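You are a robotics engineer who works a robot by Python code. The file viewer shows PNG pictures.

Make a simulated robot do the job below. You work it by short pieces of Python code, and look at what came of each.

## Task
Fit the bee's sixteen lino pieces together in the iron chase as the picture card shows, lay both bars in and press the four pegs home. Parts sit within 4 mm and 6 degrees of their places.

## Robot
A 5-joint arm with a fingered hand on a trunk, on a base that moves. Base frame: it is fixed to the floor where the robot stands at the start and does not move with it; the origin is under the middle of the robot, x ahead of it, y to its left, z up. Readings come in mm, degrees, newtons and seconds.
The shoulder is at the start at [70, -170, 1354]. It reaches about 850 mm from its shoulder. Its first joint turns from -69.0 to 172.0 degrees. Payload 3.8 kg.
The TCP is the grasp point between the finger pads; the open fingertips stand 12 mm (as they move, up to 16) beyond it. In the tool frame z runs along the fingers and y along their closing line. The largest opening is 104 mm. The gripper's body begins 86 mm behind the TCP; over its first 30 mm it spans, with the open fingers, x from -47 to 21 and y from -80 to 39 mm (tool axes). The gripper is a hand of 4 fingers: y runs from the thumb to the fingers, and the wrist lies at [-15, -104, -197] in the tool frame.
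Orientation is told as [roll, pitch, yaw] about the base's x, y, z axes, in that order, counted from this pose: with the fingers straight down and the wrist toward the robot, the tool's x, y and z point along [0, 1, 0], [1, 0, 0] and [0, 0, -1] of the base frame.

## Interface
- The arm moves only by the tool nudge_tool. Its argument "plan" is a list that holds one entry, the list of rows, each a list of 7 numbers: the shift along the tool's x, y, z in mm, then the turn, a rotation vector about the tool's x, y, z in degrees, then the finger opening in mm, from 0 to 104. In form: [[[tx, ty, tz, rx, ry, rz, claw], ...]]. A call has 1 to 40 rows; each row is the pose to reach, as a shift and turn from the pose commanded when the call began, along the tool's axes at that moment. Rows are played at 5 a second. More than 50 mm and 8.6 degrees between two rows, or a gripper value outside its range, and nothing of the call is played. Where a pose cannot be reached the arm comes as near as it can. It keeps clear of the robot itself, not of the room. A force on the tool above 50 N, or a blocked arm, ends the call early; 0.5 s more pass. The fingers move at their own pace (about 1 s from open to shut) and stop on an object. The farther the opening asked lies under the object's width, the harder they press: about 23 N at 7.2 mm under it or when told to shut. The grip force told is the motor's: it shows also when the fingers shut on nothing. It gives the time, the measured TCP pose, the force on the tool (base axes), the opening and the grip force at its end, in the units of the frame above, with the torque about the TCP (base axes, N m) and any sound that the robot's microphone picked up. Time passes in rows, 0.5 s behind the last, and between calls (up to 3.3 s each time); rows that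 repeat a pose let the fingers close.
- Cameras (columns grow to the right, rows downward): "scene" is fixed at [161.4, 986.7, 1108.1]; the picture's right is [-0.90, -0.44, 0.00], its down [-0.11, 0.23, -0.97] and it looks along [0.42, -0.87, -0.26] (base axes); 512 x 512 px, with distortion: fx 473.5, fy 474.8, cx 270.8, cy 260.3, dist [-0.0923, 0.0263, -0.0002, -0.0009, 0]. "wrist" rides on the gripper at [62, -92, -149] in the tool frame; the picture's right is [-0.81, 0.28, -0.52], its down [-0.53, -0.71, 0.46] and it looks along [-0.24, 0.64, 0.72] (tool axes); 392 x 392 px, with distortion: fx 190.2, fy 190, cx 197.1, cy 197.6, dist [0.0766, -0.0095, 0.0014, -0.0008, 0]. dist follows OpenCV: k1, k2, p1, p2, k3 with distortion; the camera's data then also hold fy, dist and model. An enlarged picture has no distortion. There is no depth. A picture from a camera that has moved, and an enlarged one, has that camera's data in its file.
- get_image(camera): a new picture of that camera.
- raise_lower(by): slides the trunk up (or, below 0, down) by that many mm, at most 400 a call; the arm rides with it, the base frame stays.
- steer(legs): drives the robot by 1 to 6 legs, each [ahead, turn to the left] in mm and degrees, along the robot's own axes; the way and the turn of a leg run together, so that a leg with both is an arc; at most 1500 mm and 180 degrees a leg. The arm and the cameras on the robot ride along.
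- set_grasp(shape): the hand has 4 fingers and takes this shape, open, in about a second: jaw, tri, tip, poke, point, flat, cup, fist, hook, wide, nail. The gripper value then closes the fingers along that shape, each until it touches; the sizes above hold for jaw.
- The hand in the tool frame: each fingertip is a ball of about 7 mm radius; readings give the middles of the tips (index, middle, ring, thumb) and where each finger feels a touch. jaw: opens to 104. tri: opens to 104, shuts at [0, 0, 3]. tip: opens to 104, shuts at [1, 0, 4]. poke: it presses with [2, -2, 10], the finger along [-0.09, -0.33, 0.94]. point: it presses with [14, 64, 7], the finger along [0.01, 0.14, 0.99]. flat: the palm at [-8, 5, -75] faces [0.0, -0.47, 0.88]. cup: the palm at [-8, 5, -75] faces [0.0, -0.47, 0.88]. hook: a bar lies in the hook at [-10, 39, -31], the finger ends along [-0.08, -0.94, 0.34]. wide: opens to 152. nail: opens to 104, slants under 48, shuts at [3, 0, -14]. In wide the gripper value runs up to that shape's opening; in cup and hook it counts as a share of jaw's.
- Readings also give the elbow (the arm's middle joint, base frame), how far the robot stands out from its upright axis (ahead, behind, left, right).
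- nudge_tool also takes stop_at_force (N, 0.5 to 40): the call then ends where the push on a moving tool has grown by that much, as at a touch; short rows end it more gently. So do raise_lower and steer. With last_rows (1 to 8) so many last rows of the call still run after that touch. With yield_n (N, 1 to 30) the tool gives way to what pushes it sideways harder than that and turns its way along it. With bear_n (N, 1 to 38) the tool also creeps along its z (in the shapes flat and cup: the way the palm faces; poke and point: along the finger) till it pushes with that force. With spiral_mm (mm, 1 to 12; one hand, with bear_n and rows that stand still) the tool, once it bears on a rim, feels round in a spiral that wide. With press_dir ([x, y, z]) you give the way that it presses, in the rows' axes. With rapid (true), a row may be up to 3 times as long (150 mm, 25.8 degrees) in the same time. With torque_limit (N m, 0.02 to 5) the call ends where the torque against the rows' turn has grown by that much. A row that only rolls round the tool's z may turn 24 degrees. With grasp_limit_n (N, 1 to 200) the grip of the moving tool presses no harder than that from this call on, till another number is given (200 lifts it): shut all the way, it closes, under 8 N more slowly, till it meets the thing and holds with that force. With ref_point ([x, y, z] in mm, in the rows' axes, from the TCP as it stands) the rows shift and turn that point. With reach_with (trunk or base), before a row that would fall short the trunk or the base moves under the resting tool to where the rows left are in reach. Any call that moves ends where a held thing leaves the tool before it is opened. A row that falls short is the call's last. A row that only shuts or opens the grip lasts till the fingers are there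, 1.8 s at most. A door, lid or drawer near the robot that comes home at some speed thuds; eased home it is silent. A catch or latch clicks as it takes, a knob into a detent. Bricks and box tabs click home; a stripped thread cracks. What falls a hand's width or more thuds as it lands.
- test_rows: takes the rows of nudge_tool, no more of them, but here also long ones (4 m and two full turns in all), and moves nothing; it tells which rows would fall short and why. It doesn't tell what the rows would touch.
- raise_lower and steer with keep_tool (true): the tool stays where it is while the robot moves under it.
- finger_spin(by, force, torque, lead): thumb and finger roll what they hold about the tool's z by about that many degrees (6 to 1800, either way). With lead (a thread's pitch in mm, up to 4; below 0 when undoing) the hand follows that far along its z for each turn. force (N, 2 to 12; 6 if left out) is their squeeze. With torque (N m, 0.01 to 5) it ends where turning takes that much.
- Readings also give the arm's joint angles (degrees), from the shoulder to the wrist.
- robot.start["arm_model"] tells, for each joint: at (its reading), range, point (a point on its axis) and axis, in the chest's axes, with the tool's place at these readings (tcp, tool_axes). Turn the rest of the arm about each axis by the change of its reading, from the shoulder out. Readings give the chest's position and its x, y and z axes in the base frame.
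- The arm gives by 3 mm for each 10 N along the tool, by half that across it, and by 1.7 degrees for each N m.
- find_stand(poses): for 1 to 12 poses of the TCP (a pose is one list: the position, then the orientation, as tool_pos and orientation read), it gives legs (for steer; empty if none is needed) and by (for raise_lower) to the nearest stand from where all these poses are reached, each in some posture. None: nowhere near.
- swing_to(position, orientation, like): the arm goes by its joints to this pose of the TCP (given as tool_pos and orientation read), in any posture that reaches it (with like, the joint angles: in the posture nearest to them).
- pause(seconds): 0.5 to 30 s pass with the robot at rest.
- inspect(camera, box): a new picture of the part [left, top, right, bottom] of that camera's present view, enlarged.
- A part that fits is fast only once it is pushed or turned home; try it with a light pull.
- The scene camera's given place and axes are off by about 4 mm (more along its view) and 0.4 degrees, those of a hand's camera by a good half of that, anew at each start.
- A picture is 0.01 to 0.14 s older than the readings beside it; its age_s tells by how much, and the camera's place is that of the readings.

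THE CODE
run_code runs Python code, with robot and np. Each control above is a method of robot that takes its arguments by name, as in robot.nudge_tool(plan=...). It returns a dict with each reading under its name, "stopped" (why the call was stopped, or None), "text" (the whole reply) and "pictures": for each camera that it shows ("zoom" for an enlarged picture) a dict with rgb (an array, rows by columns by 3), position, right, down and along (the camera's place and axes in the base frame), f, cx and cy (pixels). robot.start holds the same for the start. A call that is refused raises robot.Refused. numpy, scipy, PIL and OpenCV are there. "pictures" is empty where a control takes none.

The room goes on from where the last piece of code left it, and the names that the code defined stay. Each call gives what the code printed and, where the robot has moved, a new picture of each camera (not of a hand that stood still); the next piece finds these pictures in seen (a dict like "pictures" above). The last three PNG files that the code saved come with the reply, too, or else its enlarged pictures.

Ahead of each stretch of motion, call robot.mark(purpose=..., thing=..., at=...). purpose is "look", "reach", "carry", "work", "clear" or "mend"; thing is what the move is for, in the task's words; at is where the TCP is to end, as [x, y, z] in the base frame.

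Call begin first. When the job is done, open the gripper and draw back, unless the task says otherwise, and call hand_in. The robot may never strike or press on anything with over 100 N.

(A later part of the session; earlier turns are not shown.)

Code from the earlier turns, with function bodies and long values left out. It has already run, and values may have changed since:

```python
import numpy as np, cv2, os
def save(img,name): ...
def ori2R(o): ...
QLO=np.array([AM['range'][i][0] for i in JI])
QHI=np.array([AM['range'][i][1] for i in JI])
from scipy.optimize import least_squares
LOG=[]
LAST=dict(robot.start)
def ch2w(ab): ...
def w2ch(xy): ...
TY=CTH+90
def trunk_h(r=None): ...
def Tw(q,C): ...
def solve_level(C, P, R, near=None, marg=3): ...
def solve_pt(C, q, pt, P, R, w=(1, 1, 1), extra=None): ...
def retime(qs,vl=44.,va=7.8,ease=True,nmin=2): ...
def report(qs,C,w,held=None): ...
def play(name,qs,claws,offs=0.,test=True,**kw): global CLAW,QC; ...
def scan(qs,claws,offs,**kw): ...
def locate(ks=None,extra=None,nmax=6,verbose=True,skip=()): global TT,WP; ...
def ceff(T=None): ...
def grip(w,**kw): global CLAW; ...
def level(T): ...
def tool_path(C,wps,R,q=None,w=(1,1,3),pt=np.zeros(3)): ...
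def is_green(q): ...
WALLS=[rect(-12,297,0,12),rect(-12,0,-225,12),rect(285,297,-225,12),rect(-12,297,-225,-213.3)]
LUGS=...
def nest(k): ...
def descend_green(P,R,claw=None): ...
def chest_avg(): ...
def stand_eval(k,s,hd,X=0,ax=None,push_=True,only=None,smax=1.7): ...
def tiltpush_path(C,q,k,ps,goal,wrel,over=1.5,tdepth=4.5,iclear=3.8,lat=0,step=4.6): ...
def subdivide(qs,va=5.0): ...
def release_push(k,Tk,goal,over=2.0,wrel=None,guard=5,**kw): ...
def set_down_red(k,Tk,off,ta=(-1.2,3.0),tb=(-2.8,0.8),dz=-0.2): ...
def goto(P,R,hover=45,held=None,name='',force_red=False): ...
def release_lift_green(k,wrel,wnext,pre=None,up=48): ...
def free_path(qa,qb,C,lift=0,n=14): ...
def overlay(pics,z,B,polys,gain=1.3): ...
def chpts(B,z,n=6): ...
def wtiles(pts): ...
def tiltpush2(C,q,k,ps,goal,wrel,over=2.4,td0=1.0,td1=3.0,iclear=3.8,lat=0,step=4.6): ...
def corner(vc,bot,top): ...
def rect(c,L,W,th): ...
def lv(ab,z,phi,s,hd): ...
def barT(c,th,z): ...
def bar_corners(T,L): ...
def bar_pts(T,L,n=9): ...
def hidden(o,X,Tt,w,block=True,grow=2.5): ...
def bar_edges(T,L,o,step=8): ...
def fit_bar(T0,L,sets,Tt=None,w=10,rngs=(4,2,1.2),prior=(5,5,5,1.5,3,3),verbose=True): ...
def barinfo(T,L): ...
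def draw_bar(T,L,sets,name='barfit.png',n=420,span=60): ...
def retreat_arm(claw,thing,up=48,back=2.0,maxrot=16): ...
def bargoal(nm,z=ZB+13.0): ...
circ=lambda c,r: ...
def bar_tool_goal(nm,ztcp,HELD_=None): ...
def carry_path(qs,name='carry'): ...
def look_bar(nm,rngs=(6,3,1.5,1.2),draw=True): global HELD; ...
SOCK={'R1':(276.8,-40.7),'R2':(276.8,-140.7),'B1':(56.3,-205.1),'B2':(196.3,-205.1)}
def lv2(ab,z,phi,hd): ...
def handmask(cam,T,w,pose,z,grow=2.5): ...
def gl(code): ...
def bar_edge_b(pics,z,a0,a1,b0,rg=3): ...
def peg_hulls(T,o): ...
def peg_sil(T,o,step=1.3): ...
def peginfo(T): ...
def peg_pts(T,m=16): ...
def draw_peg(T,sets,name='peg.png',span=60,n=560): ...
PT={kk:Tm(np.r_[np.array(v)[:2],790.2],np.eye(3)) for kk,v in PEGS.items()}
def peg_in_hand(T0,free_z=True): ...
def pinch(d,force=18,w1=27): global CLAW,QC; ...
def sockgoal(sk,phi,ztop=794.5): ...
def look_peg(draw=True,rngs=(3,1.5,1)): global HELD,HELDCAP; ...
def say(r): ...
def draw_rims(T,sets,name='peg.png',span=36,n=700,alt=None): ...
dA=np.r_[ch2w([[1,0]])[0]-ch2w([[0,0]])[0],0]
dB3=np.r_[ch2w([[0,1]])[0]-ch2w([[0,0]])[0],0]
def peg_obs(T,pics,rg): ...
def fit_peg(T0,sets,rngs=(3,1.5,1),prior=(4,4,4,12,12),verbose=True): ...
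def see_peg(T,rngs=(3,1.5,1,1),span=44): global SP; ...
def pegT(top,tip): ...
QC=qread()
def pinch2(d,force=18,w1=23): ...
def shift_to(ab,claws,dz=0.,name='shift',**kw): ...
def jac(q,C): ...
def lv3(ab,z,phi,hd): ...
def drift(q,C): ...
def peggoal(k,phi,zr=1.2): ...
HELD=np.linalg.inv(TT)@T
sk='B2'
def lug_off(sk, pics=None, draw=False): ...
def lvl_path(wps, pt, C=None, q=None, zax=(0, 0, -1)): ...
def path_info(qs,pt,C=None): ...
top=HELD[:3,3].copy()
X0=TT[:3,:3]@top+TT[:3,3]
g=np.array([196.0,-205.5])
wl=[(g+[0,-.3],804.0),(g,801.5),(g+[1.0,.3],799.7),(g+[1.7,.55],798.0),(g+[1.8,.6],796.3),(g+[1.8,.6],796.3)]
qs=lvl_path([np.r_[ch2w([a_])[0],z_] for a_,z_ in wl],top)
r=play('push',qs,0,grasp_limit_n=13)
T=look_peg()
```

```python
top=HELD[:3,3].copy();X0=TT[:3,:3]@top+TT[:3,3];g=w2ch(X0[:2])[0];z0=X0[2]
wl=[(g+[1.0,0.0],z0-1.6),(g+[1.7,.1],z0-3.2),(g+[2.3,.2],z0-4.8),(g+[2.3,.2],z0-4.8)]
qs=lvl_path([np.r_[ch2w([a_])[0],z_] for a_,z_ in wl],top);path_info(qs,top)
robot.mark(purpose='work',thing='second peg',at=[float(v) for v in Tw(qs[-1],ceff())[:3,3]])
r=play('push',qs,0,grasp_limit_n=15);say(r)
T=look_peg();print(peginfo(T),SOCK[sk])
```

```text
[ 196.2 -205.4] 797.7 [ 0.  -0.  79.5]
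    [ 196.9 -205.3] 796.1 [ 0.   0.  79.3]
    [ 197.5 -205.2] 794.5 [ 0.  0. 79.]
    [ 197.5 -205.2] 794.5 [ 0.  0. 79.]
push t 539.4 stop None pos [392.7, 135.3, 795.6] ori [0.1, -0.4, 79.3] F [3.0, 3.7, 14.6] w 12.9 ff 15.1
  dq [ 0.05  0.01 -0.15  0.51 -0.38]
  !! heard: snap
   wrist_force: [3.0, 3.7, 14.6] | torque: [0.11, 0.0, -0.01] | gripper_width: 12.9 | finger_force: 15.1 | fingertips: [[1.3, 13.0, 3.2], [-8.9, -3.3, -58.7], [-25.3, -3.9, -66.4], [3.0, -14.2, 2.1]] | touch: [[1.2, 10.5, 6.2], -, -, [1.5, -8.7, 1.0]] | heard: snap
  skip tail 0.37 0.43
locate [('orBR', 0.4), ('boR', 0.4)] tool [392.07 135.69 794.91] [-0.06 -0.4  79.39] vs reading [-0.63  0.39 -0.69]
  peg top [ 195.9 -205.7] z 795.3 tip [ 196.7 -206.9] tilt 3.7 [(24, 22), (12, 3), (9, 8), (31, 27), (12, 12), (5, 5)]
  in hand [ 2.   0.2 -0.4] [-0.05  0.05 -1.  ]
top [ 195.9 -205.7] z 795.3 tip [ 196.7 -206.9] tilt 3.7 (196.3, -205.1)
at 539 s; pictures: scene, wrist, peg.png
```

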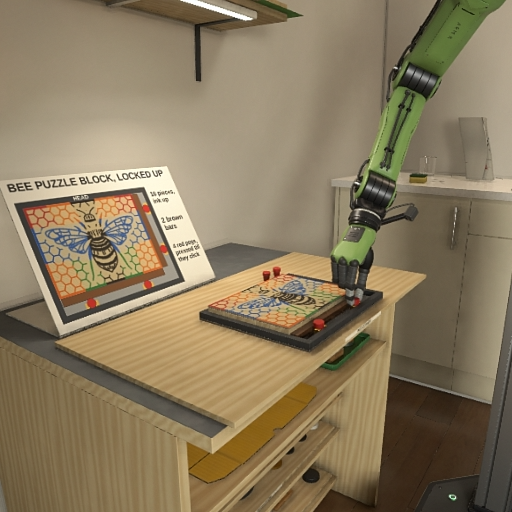

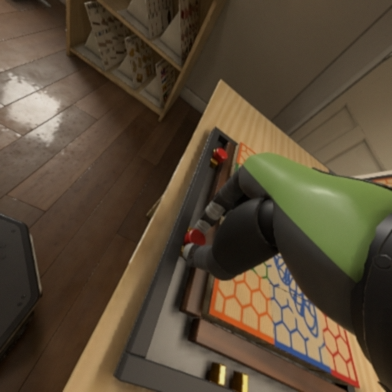

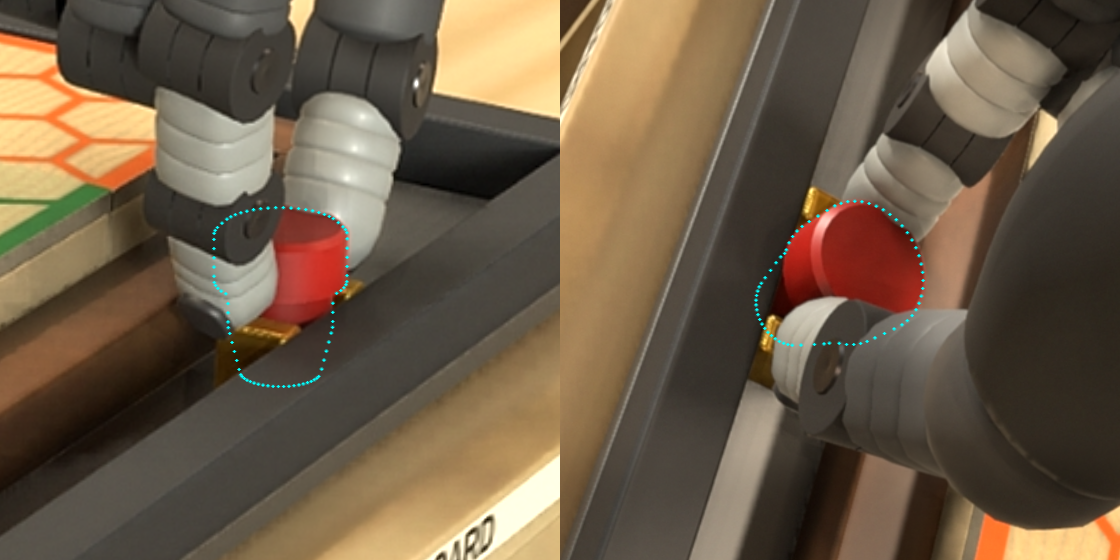

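```python
print(dA,dB3)
top=HELD[:3,3].copy();X0=TT[:3,:3]@top+TT[:3,3];g=w2ch(X0[:2])[0];z0=X0[2]
wl=[(g+[-1.8,-.2],z0+1.6),(g+[-3.4,-.5],z0+3.2),(g+[-4.1,-.7],z0+4.5),(g+[-4.1,-.7],z0+4.5),(g+[-4.1,-.7],z0+4.5)]
qs=lvl_path([np.r_[ch2w([a_])[0],z_] for a_,z_ in wl],top,zax=TT[:3,2]);path_info(qs,top)
robot.mark(purpose='work',thing='second peg',at=[float(v) for v in Tw(qs[-1],ceff())[:3,3]])
r=play('pull',qs,0,grasp_limit_n=14);say(r)
T=see_peg(T)
```

```text
[-0.15 -0.99  0.  ] [ 0.99 -0.15  0.  ]
    [ 194.1 -205.9] 796.9 [-0.1 -0.4 79.5]
    [ 192.5 -206.2] 798.5 [-0.1 -0.4 79.6]
    [ 191.8 -206.4] 799.8 [-0.1 -0.4 79.8]
    [ 191.8 -206.4] 799.8 [-0.1 -0.4 79.8]
    [ 191.8 -206.4] 799.8 [-0.1 -0.4 79.8]
pull t 540.5 stop None pos [393.7, 136.4, 796.2] ori [0.0, 0.0, 79.2] F [-0.4, 1.3, 1.7] w 12.6 ff 14.0
  dq [ 0.09 -0.44 -0.52 -0.14  0.04]
   wrist_force: [-0.4, 1.3, 1.7] | mean force: [-1.21, 1.27, 1.94] | torque: [-0.02, 0.0, 0.04] | gripper_width: 12.6 | finger_force: 14.0 | fingertips: [[0.1, 13.2, 4.0], [-8.9, -3.3, -58.7], [-25.3, -3.9, -66.4], [2.5, -14.8, 2.6]] | touch: [[1.1, 9.3, 4.1], -, -, [2.2, -10.1, 3.5]]
  skip tail 0.37 0.4
locate [('orBR', 0.4), ('boR', 0.3)] tool [392.5  135.95 796.14] [ 0.02  0.09 79.22] vs reading [-1.2  -0.45 -0.06]
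  peg top [ 196.  -205.2] z 795.4 tip [ 196.7 -206.9] tilt 4.9 [(25, 24), (12, 0), (8, 8), (29, 22), (12, 12), (6, 6)]
  in tool [ 1.84 -0.25  0.76] TCP [ 195.81 -203.37] 796.1
at 541 s; pictures: scene, wrist, peg.png
```

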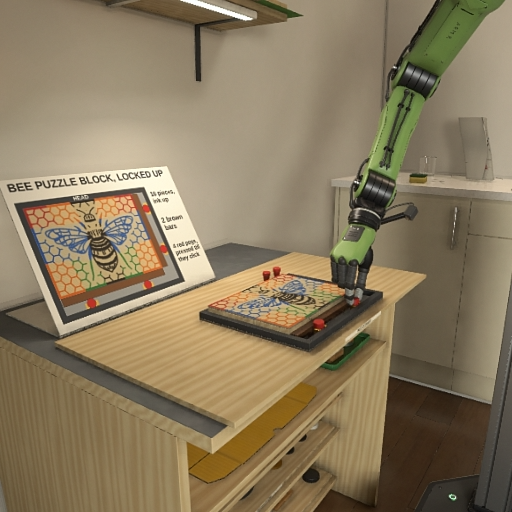

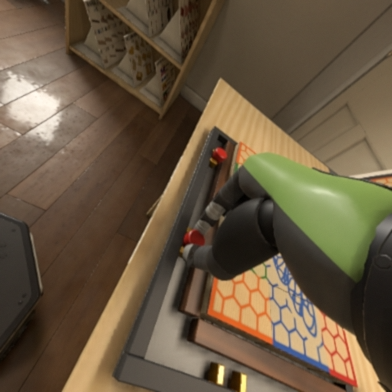

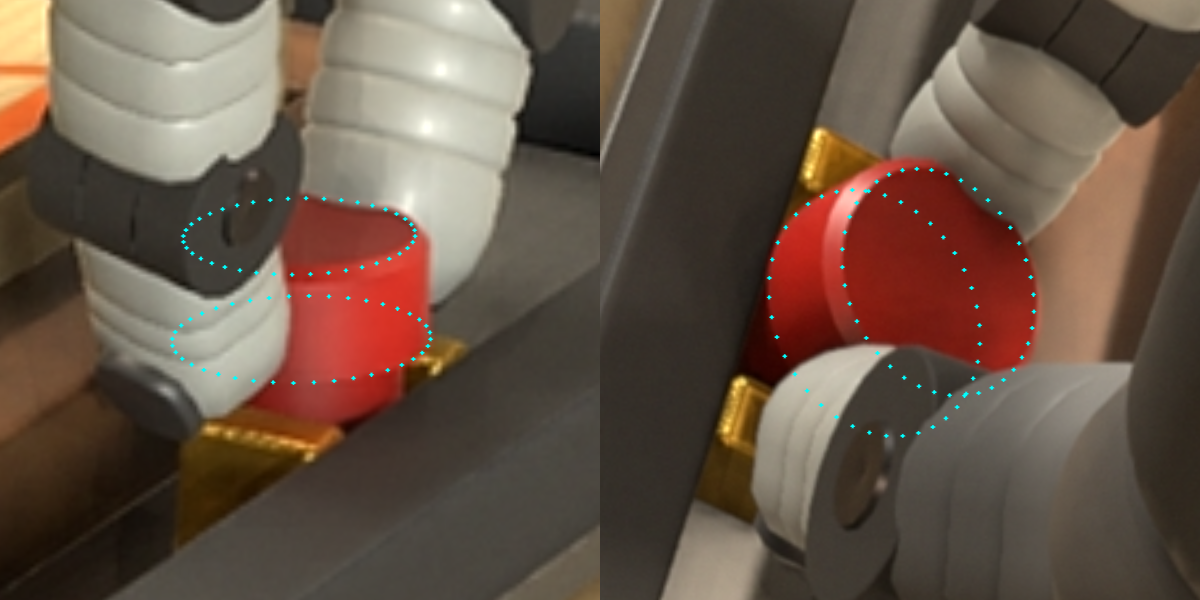

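```python
HELD=np.linalg.inv(TT)@T
top=HELD[:3,3].copy();X0=TT[:3,:3]@top+TT[:3,3];g=w2ch(X0[:2])[0];z0=X0[2]
wl=[(g+[-.6,-.4],z0+1.2),(g+[-1.1,-.8],z0+2.3),(g+[-1.1,-.8],z0+2.3),(g+[-1.1,-.8],z0+2.3)]
qs=lvl_path([np.r_[ch2w([a_])[0],z_] for a_,z_ in wl],top,zax=TT[:3,2])
robot.mark(purpose='work',thing='second peg',at=[float(v) for v in Tw(qs[-1],ceff())[:3,3]])
r=play('pull',qs,0,grasp_limit_n=14);say(r)
T=see_peg(T)
```

```text
pull t 541.4 stop None pos [392.5, 137.0, 797.5] ori [-0.1, 0.1, 79.7] F [-1.1, 1.0, -6.7] w 12.6 ff 13.5
  dq [-0.03 -0.15 -0.13  0.08 -0.29]
   wrist_force: [-1.1, 1.0, -6.7] | mean force: [-0.9, 1.11, -6.65] | torque: [-0.02, 0.0, -0.04] | gripper_width: 12.6 | finger_force: 13.5 | fingertips: [[0.1, 13.2, 4.0], [-8.9, -3.3, -58.7], [-25.3, -3.9, -66.4], [2.5, -14.8, 2.6]] | touch: [[0.8, 8.5, 3.6], -, -, [2.2, -10.2, 3.3]]
locate [('orBR', 0.5), ('boR', 0.4)] tool [391.8  135.9  797.51] [-0.05  0.13 79.77] vs reading [-0.7  -1.1   0.01]
  peg top [ 196.1 -205.6] z 795.4 tip [ 196.4 -207. ] tilt 3.6 [(24, 22), (12, 1), (9, 9), (28, 23), (12, 12), (6, 6)]
  in tool [ 1.59 -0.13  2.15] TCP [ 195.97 -204.05] 797.5
at 541 s; pictures: scene, wrist, peg.png
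```

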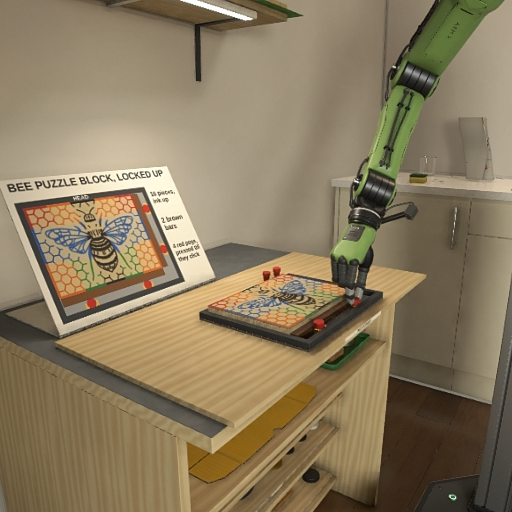

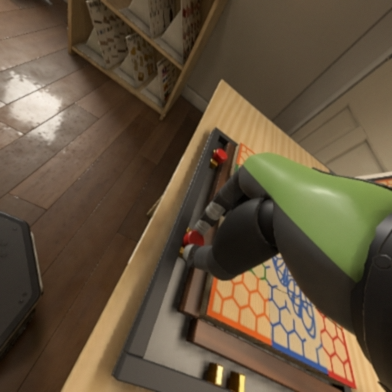

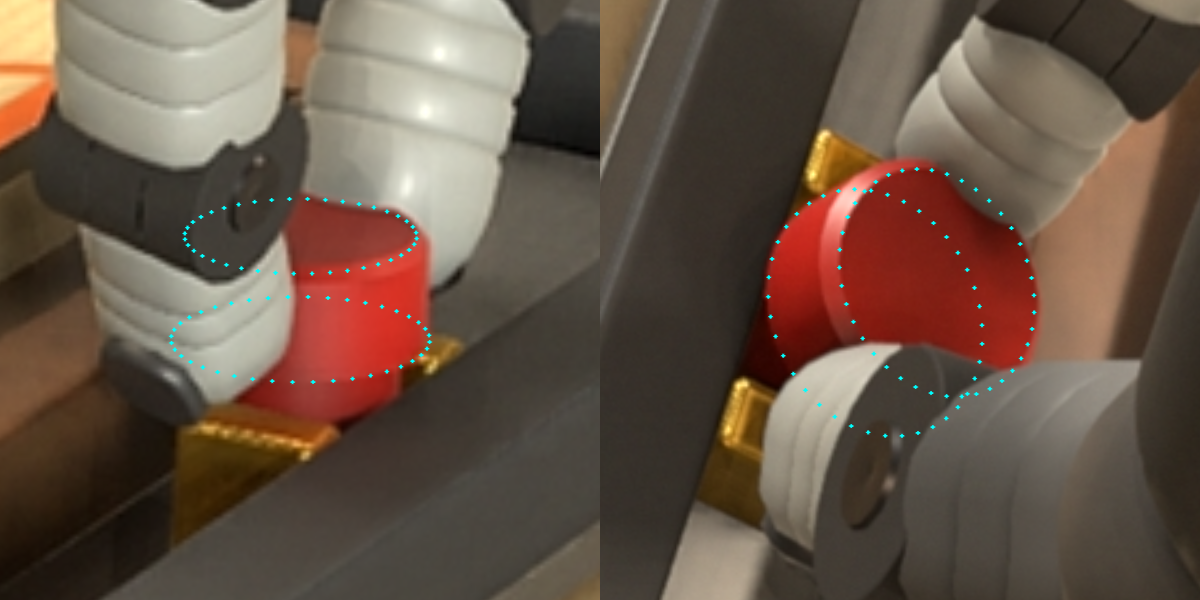

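```python
PEGS=globals().get('PEGS',{});PEGS['B2']=T
robot.mark(purpose='clear',thing='second peg',at=[float(v) for v in TT[:3,3]+[0,0,45]])
r=grip(30);say(r)
k='peg2';C=chest_avg();print(trunk_h())
for phi in (30,35,40,45,50,55,60,65):
    Pg,Rg=peggoal(k,phi);a_=solve_level(C,Pg,Rg)
    if a_: print('pick',phi,a_[0].round(),round(a_[1],1),is_green(a_[0]))
for phi in (-25,-20,-15,-10,-5,0,5):
    Pg,Rg=sockgoal('R1',phi);a_=solve_level(C,Pg,Rg)
    if a_: print('place',phi,a_[0].round(),round(a_[1],1),is_green(a_[0]),drift(a_[0],C).round(2))
```

```text
grip t 544.2 stop None pos [390.9, 136.3, 797.3] ori [0.0, 0.0, 79.6] F [0.0, -0.3, -0.6] w 32.6 ff 0.1
  tips [0.9, 22.3, 4.5] [0.3, -22.8, 3.6] touch None
   wrist_force: [0.0, -0.3, -0.6] | mean force: [0.54, 0.16, 0.09] | torque: [0.0, -0.02, 0.0] | gripper_width: 32.6 | finger_force: 0.1 | fingertips: [[0.9, 22.3, 4.5], [-7.9, -4.0, -47.7], [-24.3, -6.9, -56.0], [0.3, -22.8, 3.6]]
1417.0
pick 35 [-25.  40.  31.  10.  78.] 48.4 True
pick 40 [-29.  42.  36.  11.  77.] 35.3 True
pick 45 [-33.  44.  39.  13.  76.] 22.2 True
pick 50 [-36.  46.  42.  16.  75.] 9.5 True
pick 55 [-39.  48.  44.  19.  73.] -3.0 False
pick 60 [-41.  49.  45.  22.  72.] -15.3 False
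pick 65 [-44.  51.  46.  25.  70.] -27.4 False
place -20 [-37.  37.  71. -53. 127.] 43.7 True [-0.07  0.24  0.14]
place -15 [-43.  40.  79. -54. 128.] 18.8 True [-0.08  0.19  0.12]
place -10 [-49.  45.  87. -54. 130.] -9.9 True [-0.07  0.15  0.1 ]
at 544 s; pictures: scene, wrist
```

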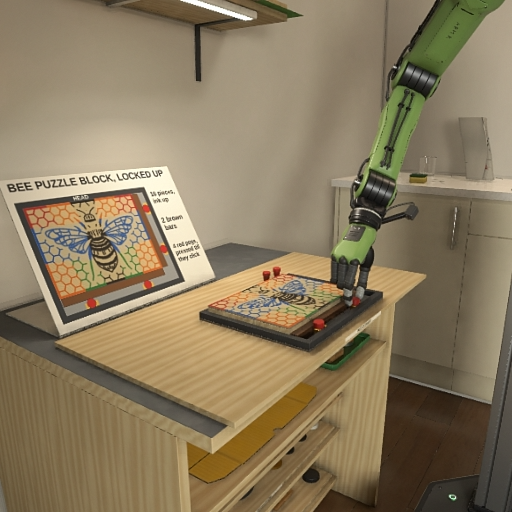

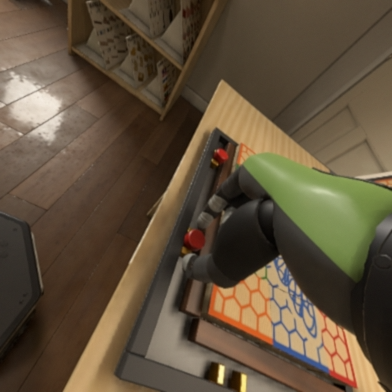

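```python
T=see_peg(PEGS['B2']);PEGS['B2']=T
Pg,Rg=peggoal(k,44)
robot.mark(purpose='reach',thing='third peg',at=[float(v) for v in Pg])
green=goto(Pg,Rg,hover=40,name=k)
T,sp=peg_in_hand(PT[k]);print(peginfo(T));Tp_=T
```

```text
skip tail 0.35 0.46
locate [('orBR', 0.4), ('boR', 0.2)] tool [390.91 135.43 796.87] [-0.09  0.   79.67] vs reading [ 0.01 -0.87 -0.43]
  peg top [ 196.  -206.4] z 795.6 tip [ 196.5 -206.4] tilt 1.4 [(28, 26), (12, 4), (12, 11), (39, 35), (17, 15), (8, 8)]
  in tool [1.59 0.5  1.23] TCP [ 196.56 -204.86] 796.9
goto peg2 green q [-32.  44.  39.  13.  76.] trunk 24.8 sens [ 0.39 -1.28  9.95  3.91 -2.58]
trunk 24.8 t 545.0 stop None pos [390.3, 135.5, 822.5] ori [-0.1, 0.0, 79.8] F [0.0, 0.4, 0.3] w 32.3 ff 0.0
swing t 546.8 stop None pos [630.7, 37.2, 862.6] ori [0.3, 7.0, 35.5] F [-0.1, -0.3, 0.0] w 32.3 ff 0.0
  goal [630.63  37.64 861.96] [ 0.11  6.91 35.29] dq [-0.13  0.1  -0.1   0.39  0.14]
locate [('redR', 0.8), ('boR', 0.4), ('orTR', 0.7), ('biR', 0.2), ('thor', 1.5), ('head', 1.0)] tool [630.29  37.42 862.37] [ 0.37  7.02 35.41] vs reading [-0.41  0.22 -0.23]
  peg top [256.6  47. ] z 790.7 tip [256.6  47. ] tilt 0.0 [(60, 60), (16, 16), (13, 9), (54, 44), (13, 12), (2, 0)]
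  in tool [-0.36  9.36 71.09] wrist only [-0.74  9.96 72.29] tips [0.9, 22.3, 4.5] [0.3, -22.8, 3.6]
top [256.6  47. ] z 790.7 tip [256.6  47. ] tilt 0.0
at 547 s; pictures: scene, wrist, peg.png
```

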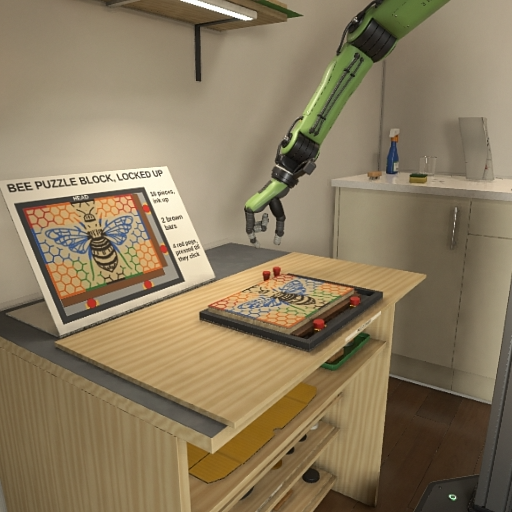

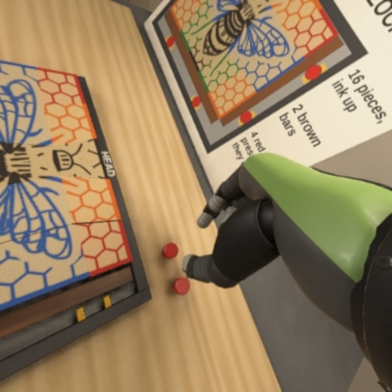

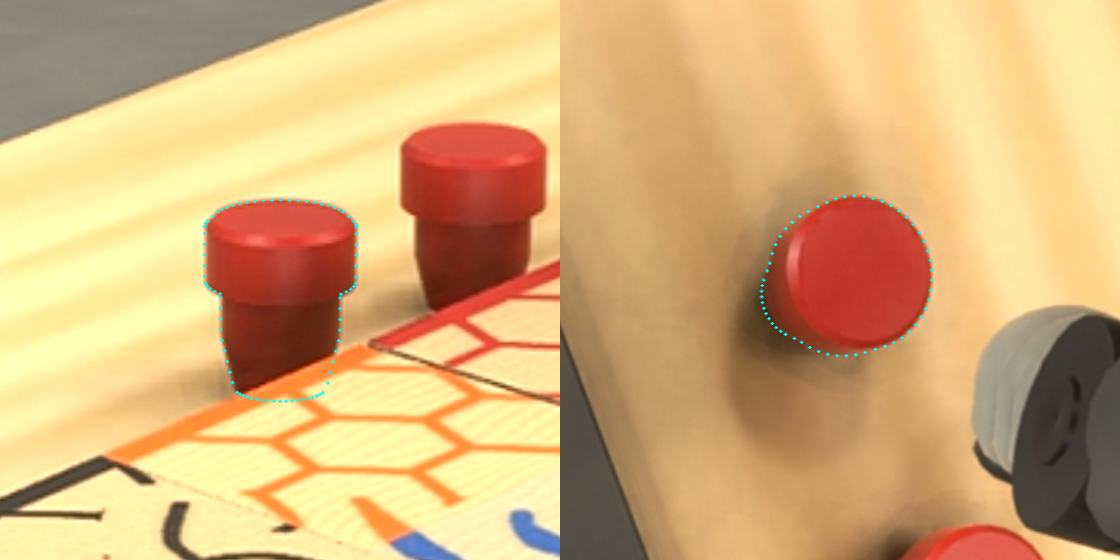

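```python
B=(235,302,-100,15,8)
pics=wtiles(chpts(B,784.3,6))
im1=overlay(pics,784.3,B,WALLS+LUGS,gain=1.6);im2=overlay(pics,785.8,B,[rect((262.5,-91.7),180,15,88.9)],gain=1.6)
save(np.concatenate([im1,im2],1),'ov.png')
PT[k]=Tp_;R=ori2R([0,0,TY+44]);Pg=PT[k][:3,3]+[0,0,1.6]-R[:,0]*0.8+R[:,1]*0.5
robot.mark(purpose='reach',thing='third peg',at=[float(v) for v in Pg])
r=descend_green(Pg,R,claw=27);say(r)
T,sp=peg_in_hand(PT[k]);print(peginfo(T));Tp_=T
```

```text
end tilt [-0.03 -0.07 35.28]
down t 548.9 stop None pos [631.7, 38.7, 792.3] ori [-0.2, -0.2, 35.2] F [-0.3, 0.5, 0.0] w 26.4 ff 0.0
  dq [ 0.45 -0.16 -0.42  0.14 -0.29]
   wrist_force: [-0.3, 0.5, 0.0] | torque: [-0.04, 0.0, -0.02] | gripper_width: 26.4 | finger_force: 0.0 | fingertips: [[0.4, 20.9, 3.6], [-7.9, -4.0, -47.7], [-25.0, -7.3, -54.8], [0.6, -20.8, 2.9]]
locate [('redR', 0.6), ('orTR', 0.4), ('head', 0.7), ('orTL', 1.2), ('redL', 0.6)] tool [632.26  38.44 791.5 ] [-0.08 -0.2  35.23] vs reading [ 0.56 -0.26 -0.8 ]
  peg top [256.7  47. ] z 790.7 tip [256.7  47. ] tilt 0.0 [(48, 48), (14, 14), (12, 8), (56, 41), (16, 12), (5, 5)]
  in tool [ 0.4  -1.62  0.79] wrist only [-0.1  -0.91  1.88] tips [0.4, 20.9, 3.6] [0.6, -20.8, 2.9]
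top [256.7  47. ] z 790.7 tip [256.7  47. ] tilt 0.0
at 549 s; pictures: scene, wrist, ov.png, peg.png
```

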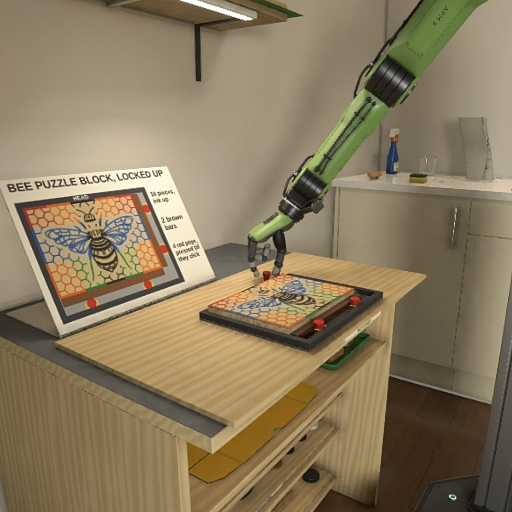

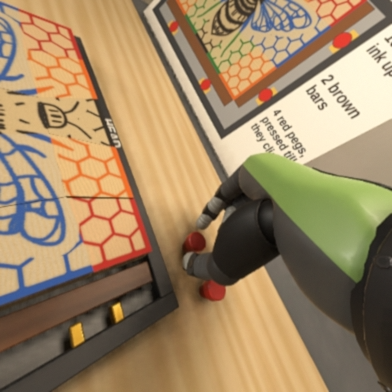

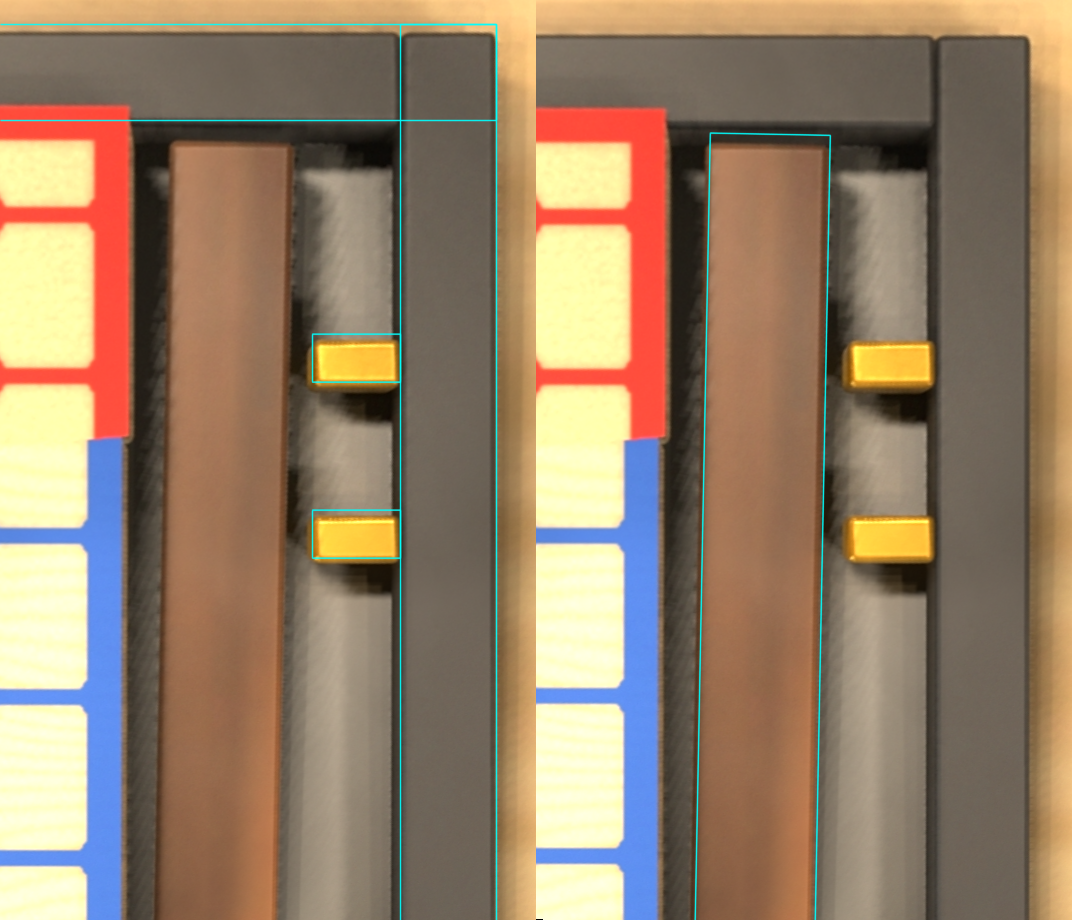

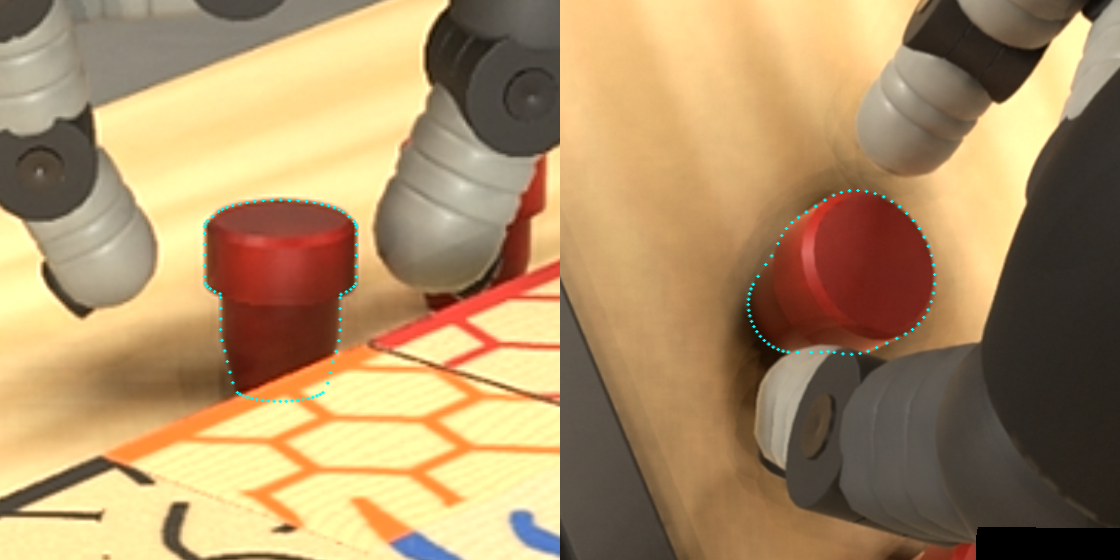

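```python
r=pinch2([-0.4,-1.1,-0.6],force=10,w1=24)
T=see_peg(Tp_)
```

```text
pinch t 550.4 stop None pos [632.8, 37.2, 791.3] ori [-0.2, -0.1, 35.2] F [0.1, -0.7, 0.1] w 16.2 ff 10.2
  dq [ 0.21 -0.1  -0.63  0.43 -0.21]
   wrist_force: [0.1, -0.7, 0.1] | mean force: [-0.17, -0.26, 0.29] | torque: [0.0, -0.01, -0.04] | gripper_width: 16.2 | finger_force: 10.2 | fingertips: [[0.9, 13.0, 3.6], [-7.2, -4.2, -50.3], [-24.2, -7.1, -58.2], [0.1, -14.0, 1.6]] | touch: [[1.8, 8.9, 4.9], -, -, [-0.4, -9.1, 2.1]]
locate [('redR', 0.7), ('orTR', 0.4), ('head', 0.7), ('orTL', 1.2), ('redL', 0.6)] tool [631.98  36.6  792.11] [-0.1  -0.11 35.25] vs reading [-0.82 -0.6   0.81]
  peg top [256.4  47.2] z 791.5 tip [256.9  46.6] tilt 1.9 [(43, 39), (17, 16), (15, 15), (43, 37), (12, 11), (4, 4)]
  in tool [ 1.77 -0.01  0.6 ] TCP [257.7   48.41] 792.1
at 550 s; pictures: scene, wrist, peg.png
```

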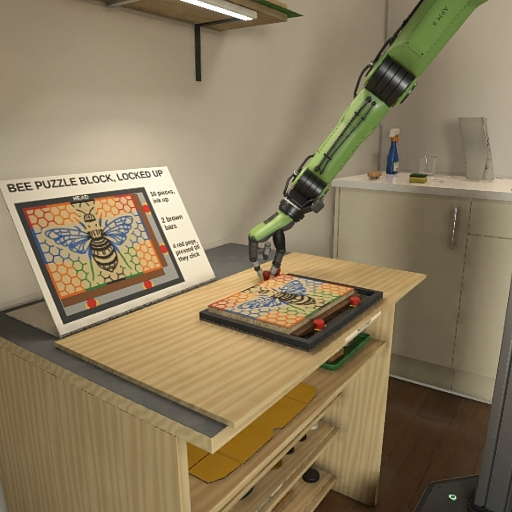

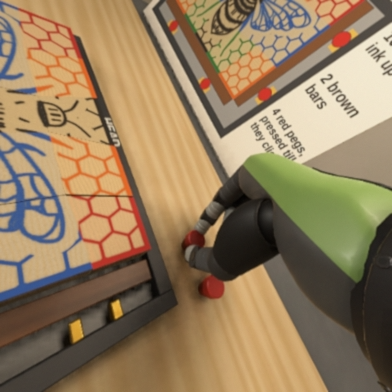

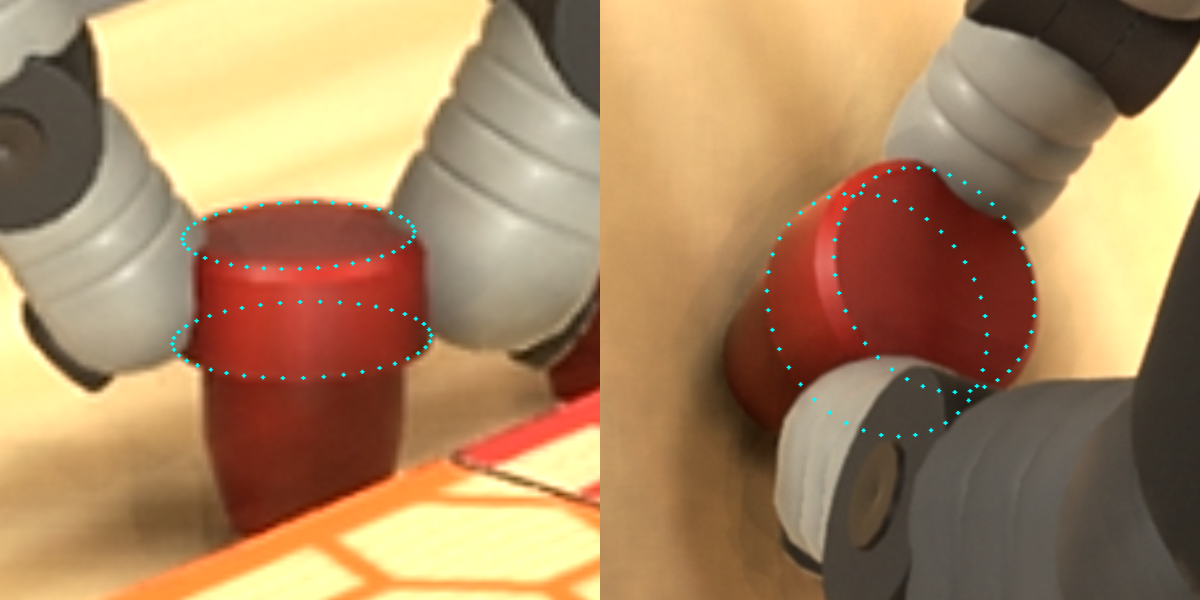

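```python
HELD=np.linalg.inv(TT)@T
hp=np.array([[x,y,z] for x in(-9,9) for y in(-9,9) for z in (0,-22)])@HELD[:3,:3].T+HELD[:3,3]
sk='R1';C=chest_avg()
for phi in (-20,-18,-16,-14,-12,-10):
    Pg,Rg=sockgoal(sk,phi);a_=solve_level(C,Pg,Rg)
    if a_: print('place',phi,a_[0].round(),round(a_[1],1),is_green(a_[0]),drift(a_[0],C).round(2))
```

```text
place -20 [-36.  37.  71. -53. 127.] 19.0 True [-0.07  0.24  0.14]
place -18 [-39.  38.  74. -53. 127.] 9.4 True [-0.08  0.22  0.14]
place -16 [-41.  39.  77. -54. 128.] -0.6 True [-0.08  0.2   0.13]
place -14 [-44.  41.  80. -54. 128.] -11.1 True [-0.08  0.19  0.12]
place -12 [-46.  43.  83. -54. 129.] -22.2 True [-0.08  0.17  0.11]
place -10 [-49.  45.  86. -54. 130.] -34.2 True [-0.07  0.15  0.1 ]
at 550 s; pictures: none, as the robot has not moved
```

```python
PHI=-16;Pg,Rg=sockgoal(sk,PHI);Pg[:2]+=dA[:2]*1.0
C=ceff();q,dh=solve_level(C,Pg,Rg);print(dh)
P0=TT[:3,3].copy()
ql=tool_path(C,[P0+[0,0,z] for z in (3,11,24)],level(TT))
qh=solve_pt(C,q,np.zeros(3),Pg+[0,0,33],Rg,(1,1,3))
fp=free_path(ql[-1],qh,C,lift=22)
qs=np.r_[ql[:2],retime(np.r_[ql[1:2],fp],vl=22,va=6.5)]
report(qs,C,LAST['gripper_width'],hp);path_info(qs,HELD[:3,3]-HELD[:3,2]*22)
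oo=np.arange(-3,3.1,0.75);print(scan(qs,0,oo))
```

```text
-1.8317609158715553
rows 15 lowest [772.0, 780.0, 787.0, 798.0, 811.0, 818.0, 822.0, 823.0, 823.0, 822.0, 819.0, 816.0, 812.0, 808.0, 805.0] card 107.0 tilt 4.0 elbow X,z max 429.0 1296.0
    [256.9  46.5] 772.5 [ 0.1  0.1 35.3]
    [257.1  46.3] 780.6 [ 0.3  0.8 35.3]
    [258.2  45.6] 787.3 [ 0.4  1.5 35.6]
    [254.5  48.7] 799.3 [ 0.3  2.3 34.2]
    [250.5  50. ] 811.7 [-0.6  3.3 29.1]
    [249.7  43.3] 819.0 [-1.3  3.9 23.3]
    [250.3  34.6] 823.1 [-1.9  3.8 17.3]
    [252.3  25.1] 824.6 [-2.1  3.1 11.2]
    [255.1  15.3] 824.2 [-2.   2.3  5.2]
    [259.5   5.3] 822.4 [-1.7  1.3 -0.7]
    [263.6  -4.6] 819.8 [-1.1  0.4 -6.7]
    [267.3 -14.2] 816.7 [ -0.4  -0.6 -12.6]
    [271.1 -25. ] 812.6 [  0.4  -1.4 -18.6]
    [275.2 -34.6] 808.2 [  0.9  -1.6 -22.6]
    [277.5 -40.2] 805.5 [  1.1  -1.6 -24.7]
[0, 0, 0, 0, 0, 0, 0, 0, 0]
at 550 s; pictures: scene, wrist
```

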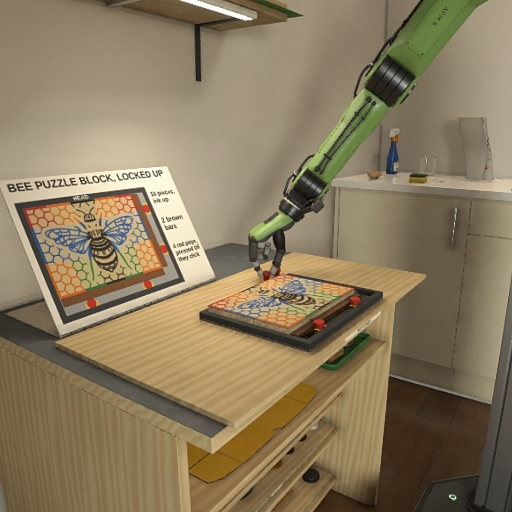

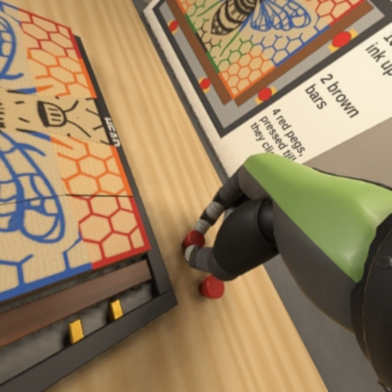

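```python
robot.mark(purpose='carry',thing='third peg',at=[float(v) for v in Pg])
r=play('carry',qs,0);say(r)
T=look_peg();print(peginfo(T),SOCK[sk]);im=lug_off(sk,draw=True)
```

```text
carry t 553.7 stop None pos [540.6, 30.4, 828.5] ori [0.9, -1.9, -24.5] F [0.2, 0.3, 0.4] w 14.0 ff 10.2
  dq [ 0.46 -0.    0.08 -0.68 -0.39]
   wrist_force: [0.2, 0.3, 0.4] | torque: [0.01, 0.0, 0.04] | gripper_width: 14.0 | finger_force: 10.2 | fingertips: [[0.9, 13.0, 3.6], [-7.8, -3.6, -58.3], [-25.2, -4.0, -65.7], [0.1, -14.0, 1.6]] | touch: [[1.2, 9.2, 4.3], -, -, [-0.2, -9.3, 3.5]]
locate [('biR', 0.6), ('boR', 0.9), ('orTR', 1.8), ('redR', 0.7)] tool [541.59  29.81 828.49] [  0.77  -1.82 -24.41] vs reading [ 0.99 -0.59 -0.01]
  peg top [276.3 -39.3] z 828.2 tip [275.9 -39.4] tilt 1.2 [(64, 60), (12, 12), (11, 3), (45, 42), (13, 13), (3, 2)]
  in hand [1.9 0.1 0.3] [-0.01  0.04 -1.  ]
top [276.3 -39.3] z 828.2 tip [275.9 -39.4] tilt 1.2 (276.8, -40.7)
at 554 s; pictures: scene, wrist, peg.png, lug.png
```

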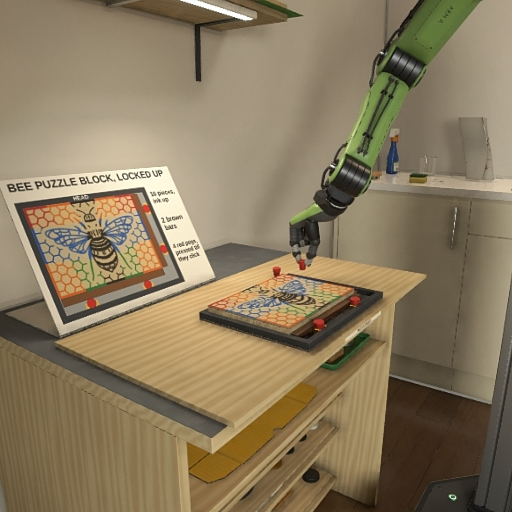

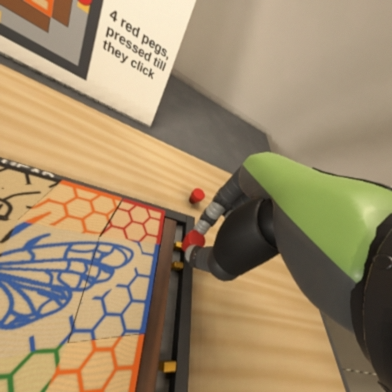

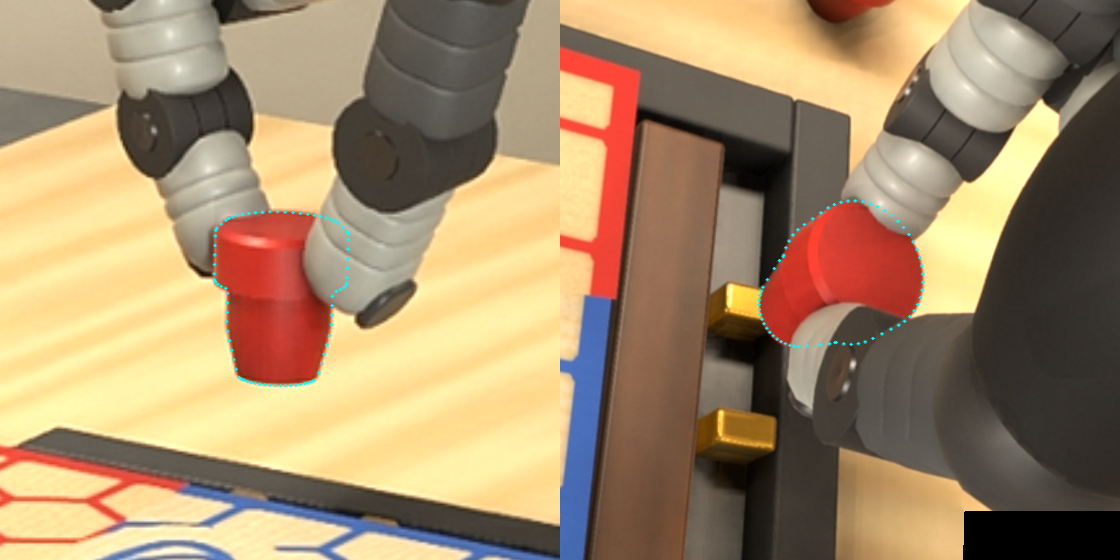

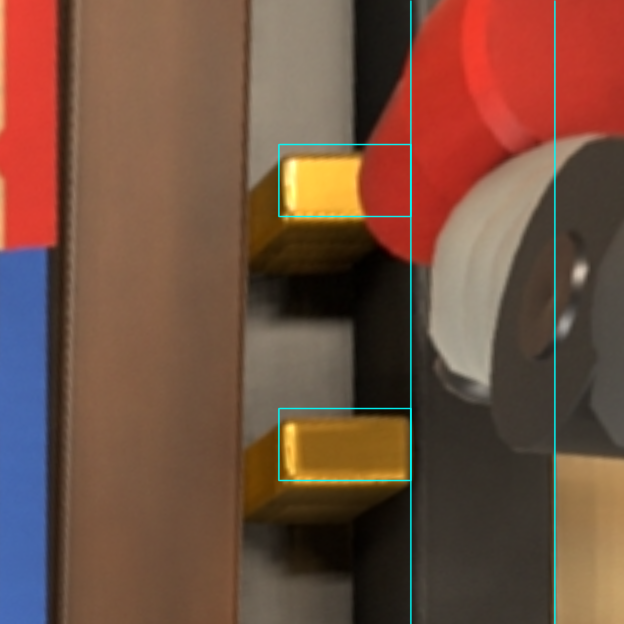

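```python
def peg_path(wl,pt,ax,C=None,q=None,wt=1.5):
    # point pt of the tool along wl [(ab,z)], tool direction ax kept vertical, yaw free
    C=ceff() if C is None else C;q=QC.copy() if q is None else q;out=[]
    for ab,z in wl:
        q0=q.copy();P=np.r_[ch2w([ab])[0],z]
        def f(x):
            T=Tw(x,C);return np.r_[(T[:3,:3]@pt+T[:3,3]-P)*3,(T[:3,:3]@ax)[:2]*57.3*wt,(x-q0)*0.02]
        q=least_squares(f,q,bounds=(QLO+1,QHI-1)).x;out.append(q)
    return np.array(out)
tipT=HELD[:3,3]-HELD[:3,2]*22;g=np.array([277.8,-41.15])
for ax in (HELD[:3,2],(HELD[:3,2]+[0,0,-1])/2,np.array([0,0,-1.])):
    qs=peg_path([(g,z) for z in (800,793,788.5,780,772.7)],tipT,ax);path_info(qs,tipT);print(qs[-1].round())
```

```text
[277.8 -41.1] 800.0 [ -0.3  -2.3 -25.3]
    [277.8 -41.2] 793.0 [ -0.3  -2.3 -26.7]
    [277.8 -41.2] 788.5 [ -0.3  -2.3 -27.6]
    [277.8 -41.2] 780.0 [ -0.3  -2.3 -29.3]
    [277.8 -41.2] 772.7 [ -0.3  -2.3 -30.8]
[-38.  38.  77. -60. 130.]
    [277.8 -41.2] 800.0 [ -0.2  -1.1 -22.9]
    [277.8 -41.2] 793.0 [ -0.2  -1.1 -24.2]
    [277.8 -41.2] 788.5 [ -0.2  -1.1 -25. ]
    [277.8 -41.2] 780.0 [ -0.2  -1.1 -26.7]
    [277.8 -41.2] 772.7 [ -0.2  -1.1 -28.1]
[-40.  38.  77. -57. 129.]
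    [277.8 -41.2] 800.0 [  0.   -0.  -20.4]
    [277.8 -41.2] 793.0 [  0.    0.  -21.6]
    [277.8 -41.2] 788.5 [  0.    0.  -22.4]
    [277.8 -41.2] 780.0 [  0.    0.  -23.9]
    [277.8 -41.2] 772.7 [  0.    0.  -25.3]
[-41.  39.  77. -54. 128.]
at 554 s; pictures: none, as the robot has not moved
```

```python
AX=(HELD[:3,2]+[0,0,-1])/2
X0=TT[:3,:3]@tipT+TT[:3,3];g0=w2ch(X0[:2])[0]
qs=peg_path([(g0*.5+g*.5,802),(g,795),(g,790),(g,788.3)],tipT,AX)
robot.mark(purpose='carry',thing='third peg',at=[float(v) for v in Tw(qs[-1],ceff())[:3,3]])
r=play('down',qs,0);say(r)
T=look_peg();print(peginfo(T),SOCK[sk]);im=lug_off(sk,draw=True)
```

```text
down t 555.0 stop None pos [539.6, 27.8, 810.3] ori [0.0, -1.1, -25.3] F [-1.1, 0.5, -1.4] w 14.0 ff 9.8
  dq [-0.14 -0.16 -0.09  0.26  0.04]
   wrist_force: [-1.1, 0.5, -1.4] | torque: [-0.02, -0.02, -0.04] | gripper_width: 14.0 | finger_force: 9.8 | fingertips: [[0.9, 13.0, 3.6], [-7.8, -3.6, -58.3], [-25.2, -4.0, -65.7], [0.1, -14.0, 1.6]] | touch: [[0.7, 8.8, 4.0], -, -, [0.1, -9.1, 2.8]]
locate [('biR', 0.7), ('boR', 1.1), ('orTR', 1.8), ('redR', 0.7)] tool [538.67  27.68 809.96] [  0.06  -1.06 -25.21] vs reading [-0.93 -0.12 -0.34]
  peg top [278.8 -42. ] z 809.7 tip [278.7 -42.6] tilt 1.5 [(61, 50), (12, 12), (11, 7), (43, 39), (12, 11), (8, 7)]
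  in hand [ 1.9 -0.1  0.3] [ 0.    0.04 -1.  ]
top [278.8 -42. ] z 809.7 tip [278.7 -42.6] tilt 1.5 (276.8, -40.7)
at 555 s; pictures: scene, wrist, peg.png, lug.png
```

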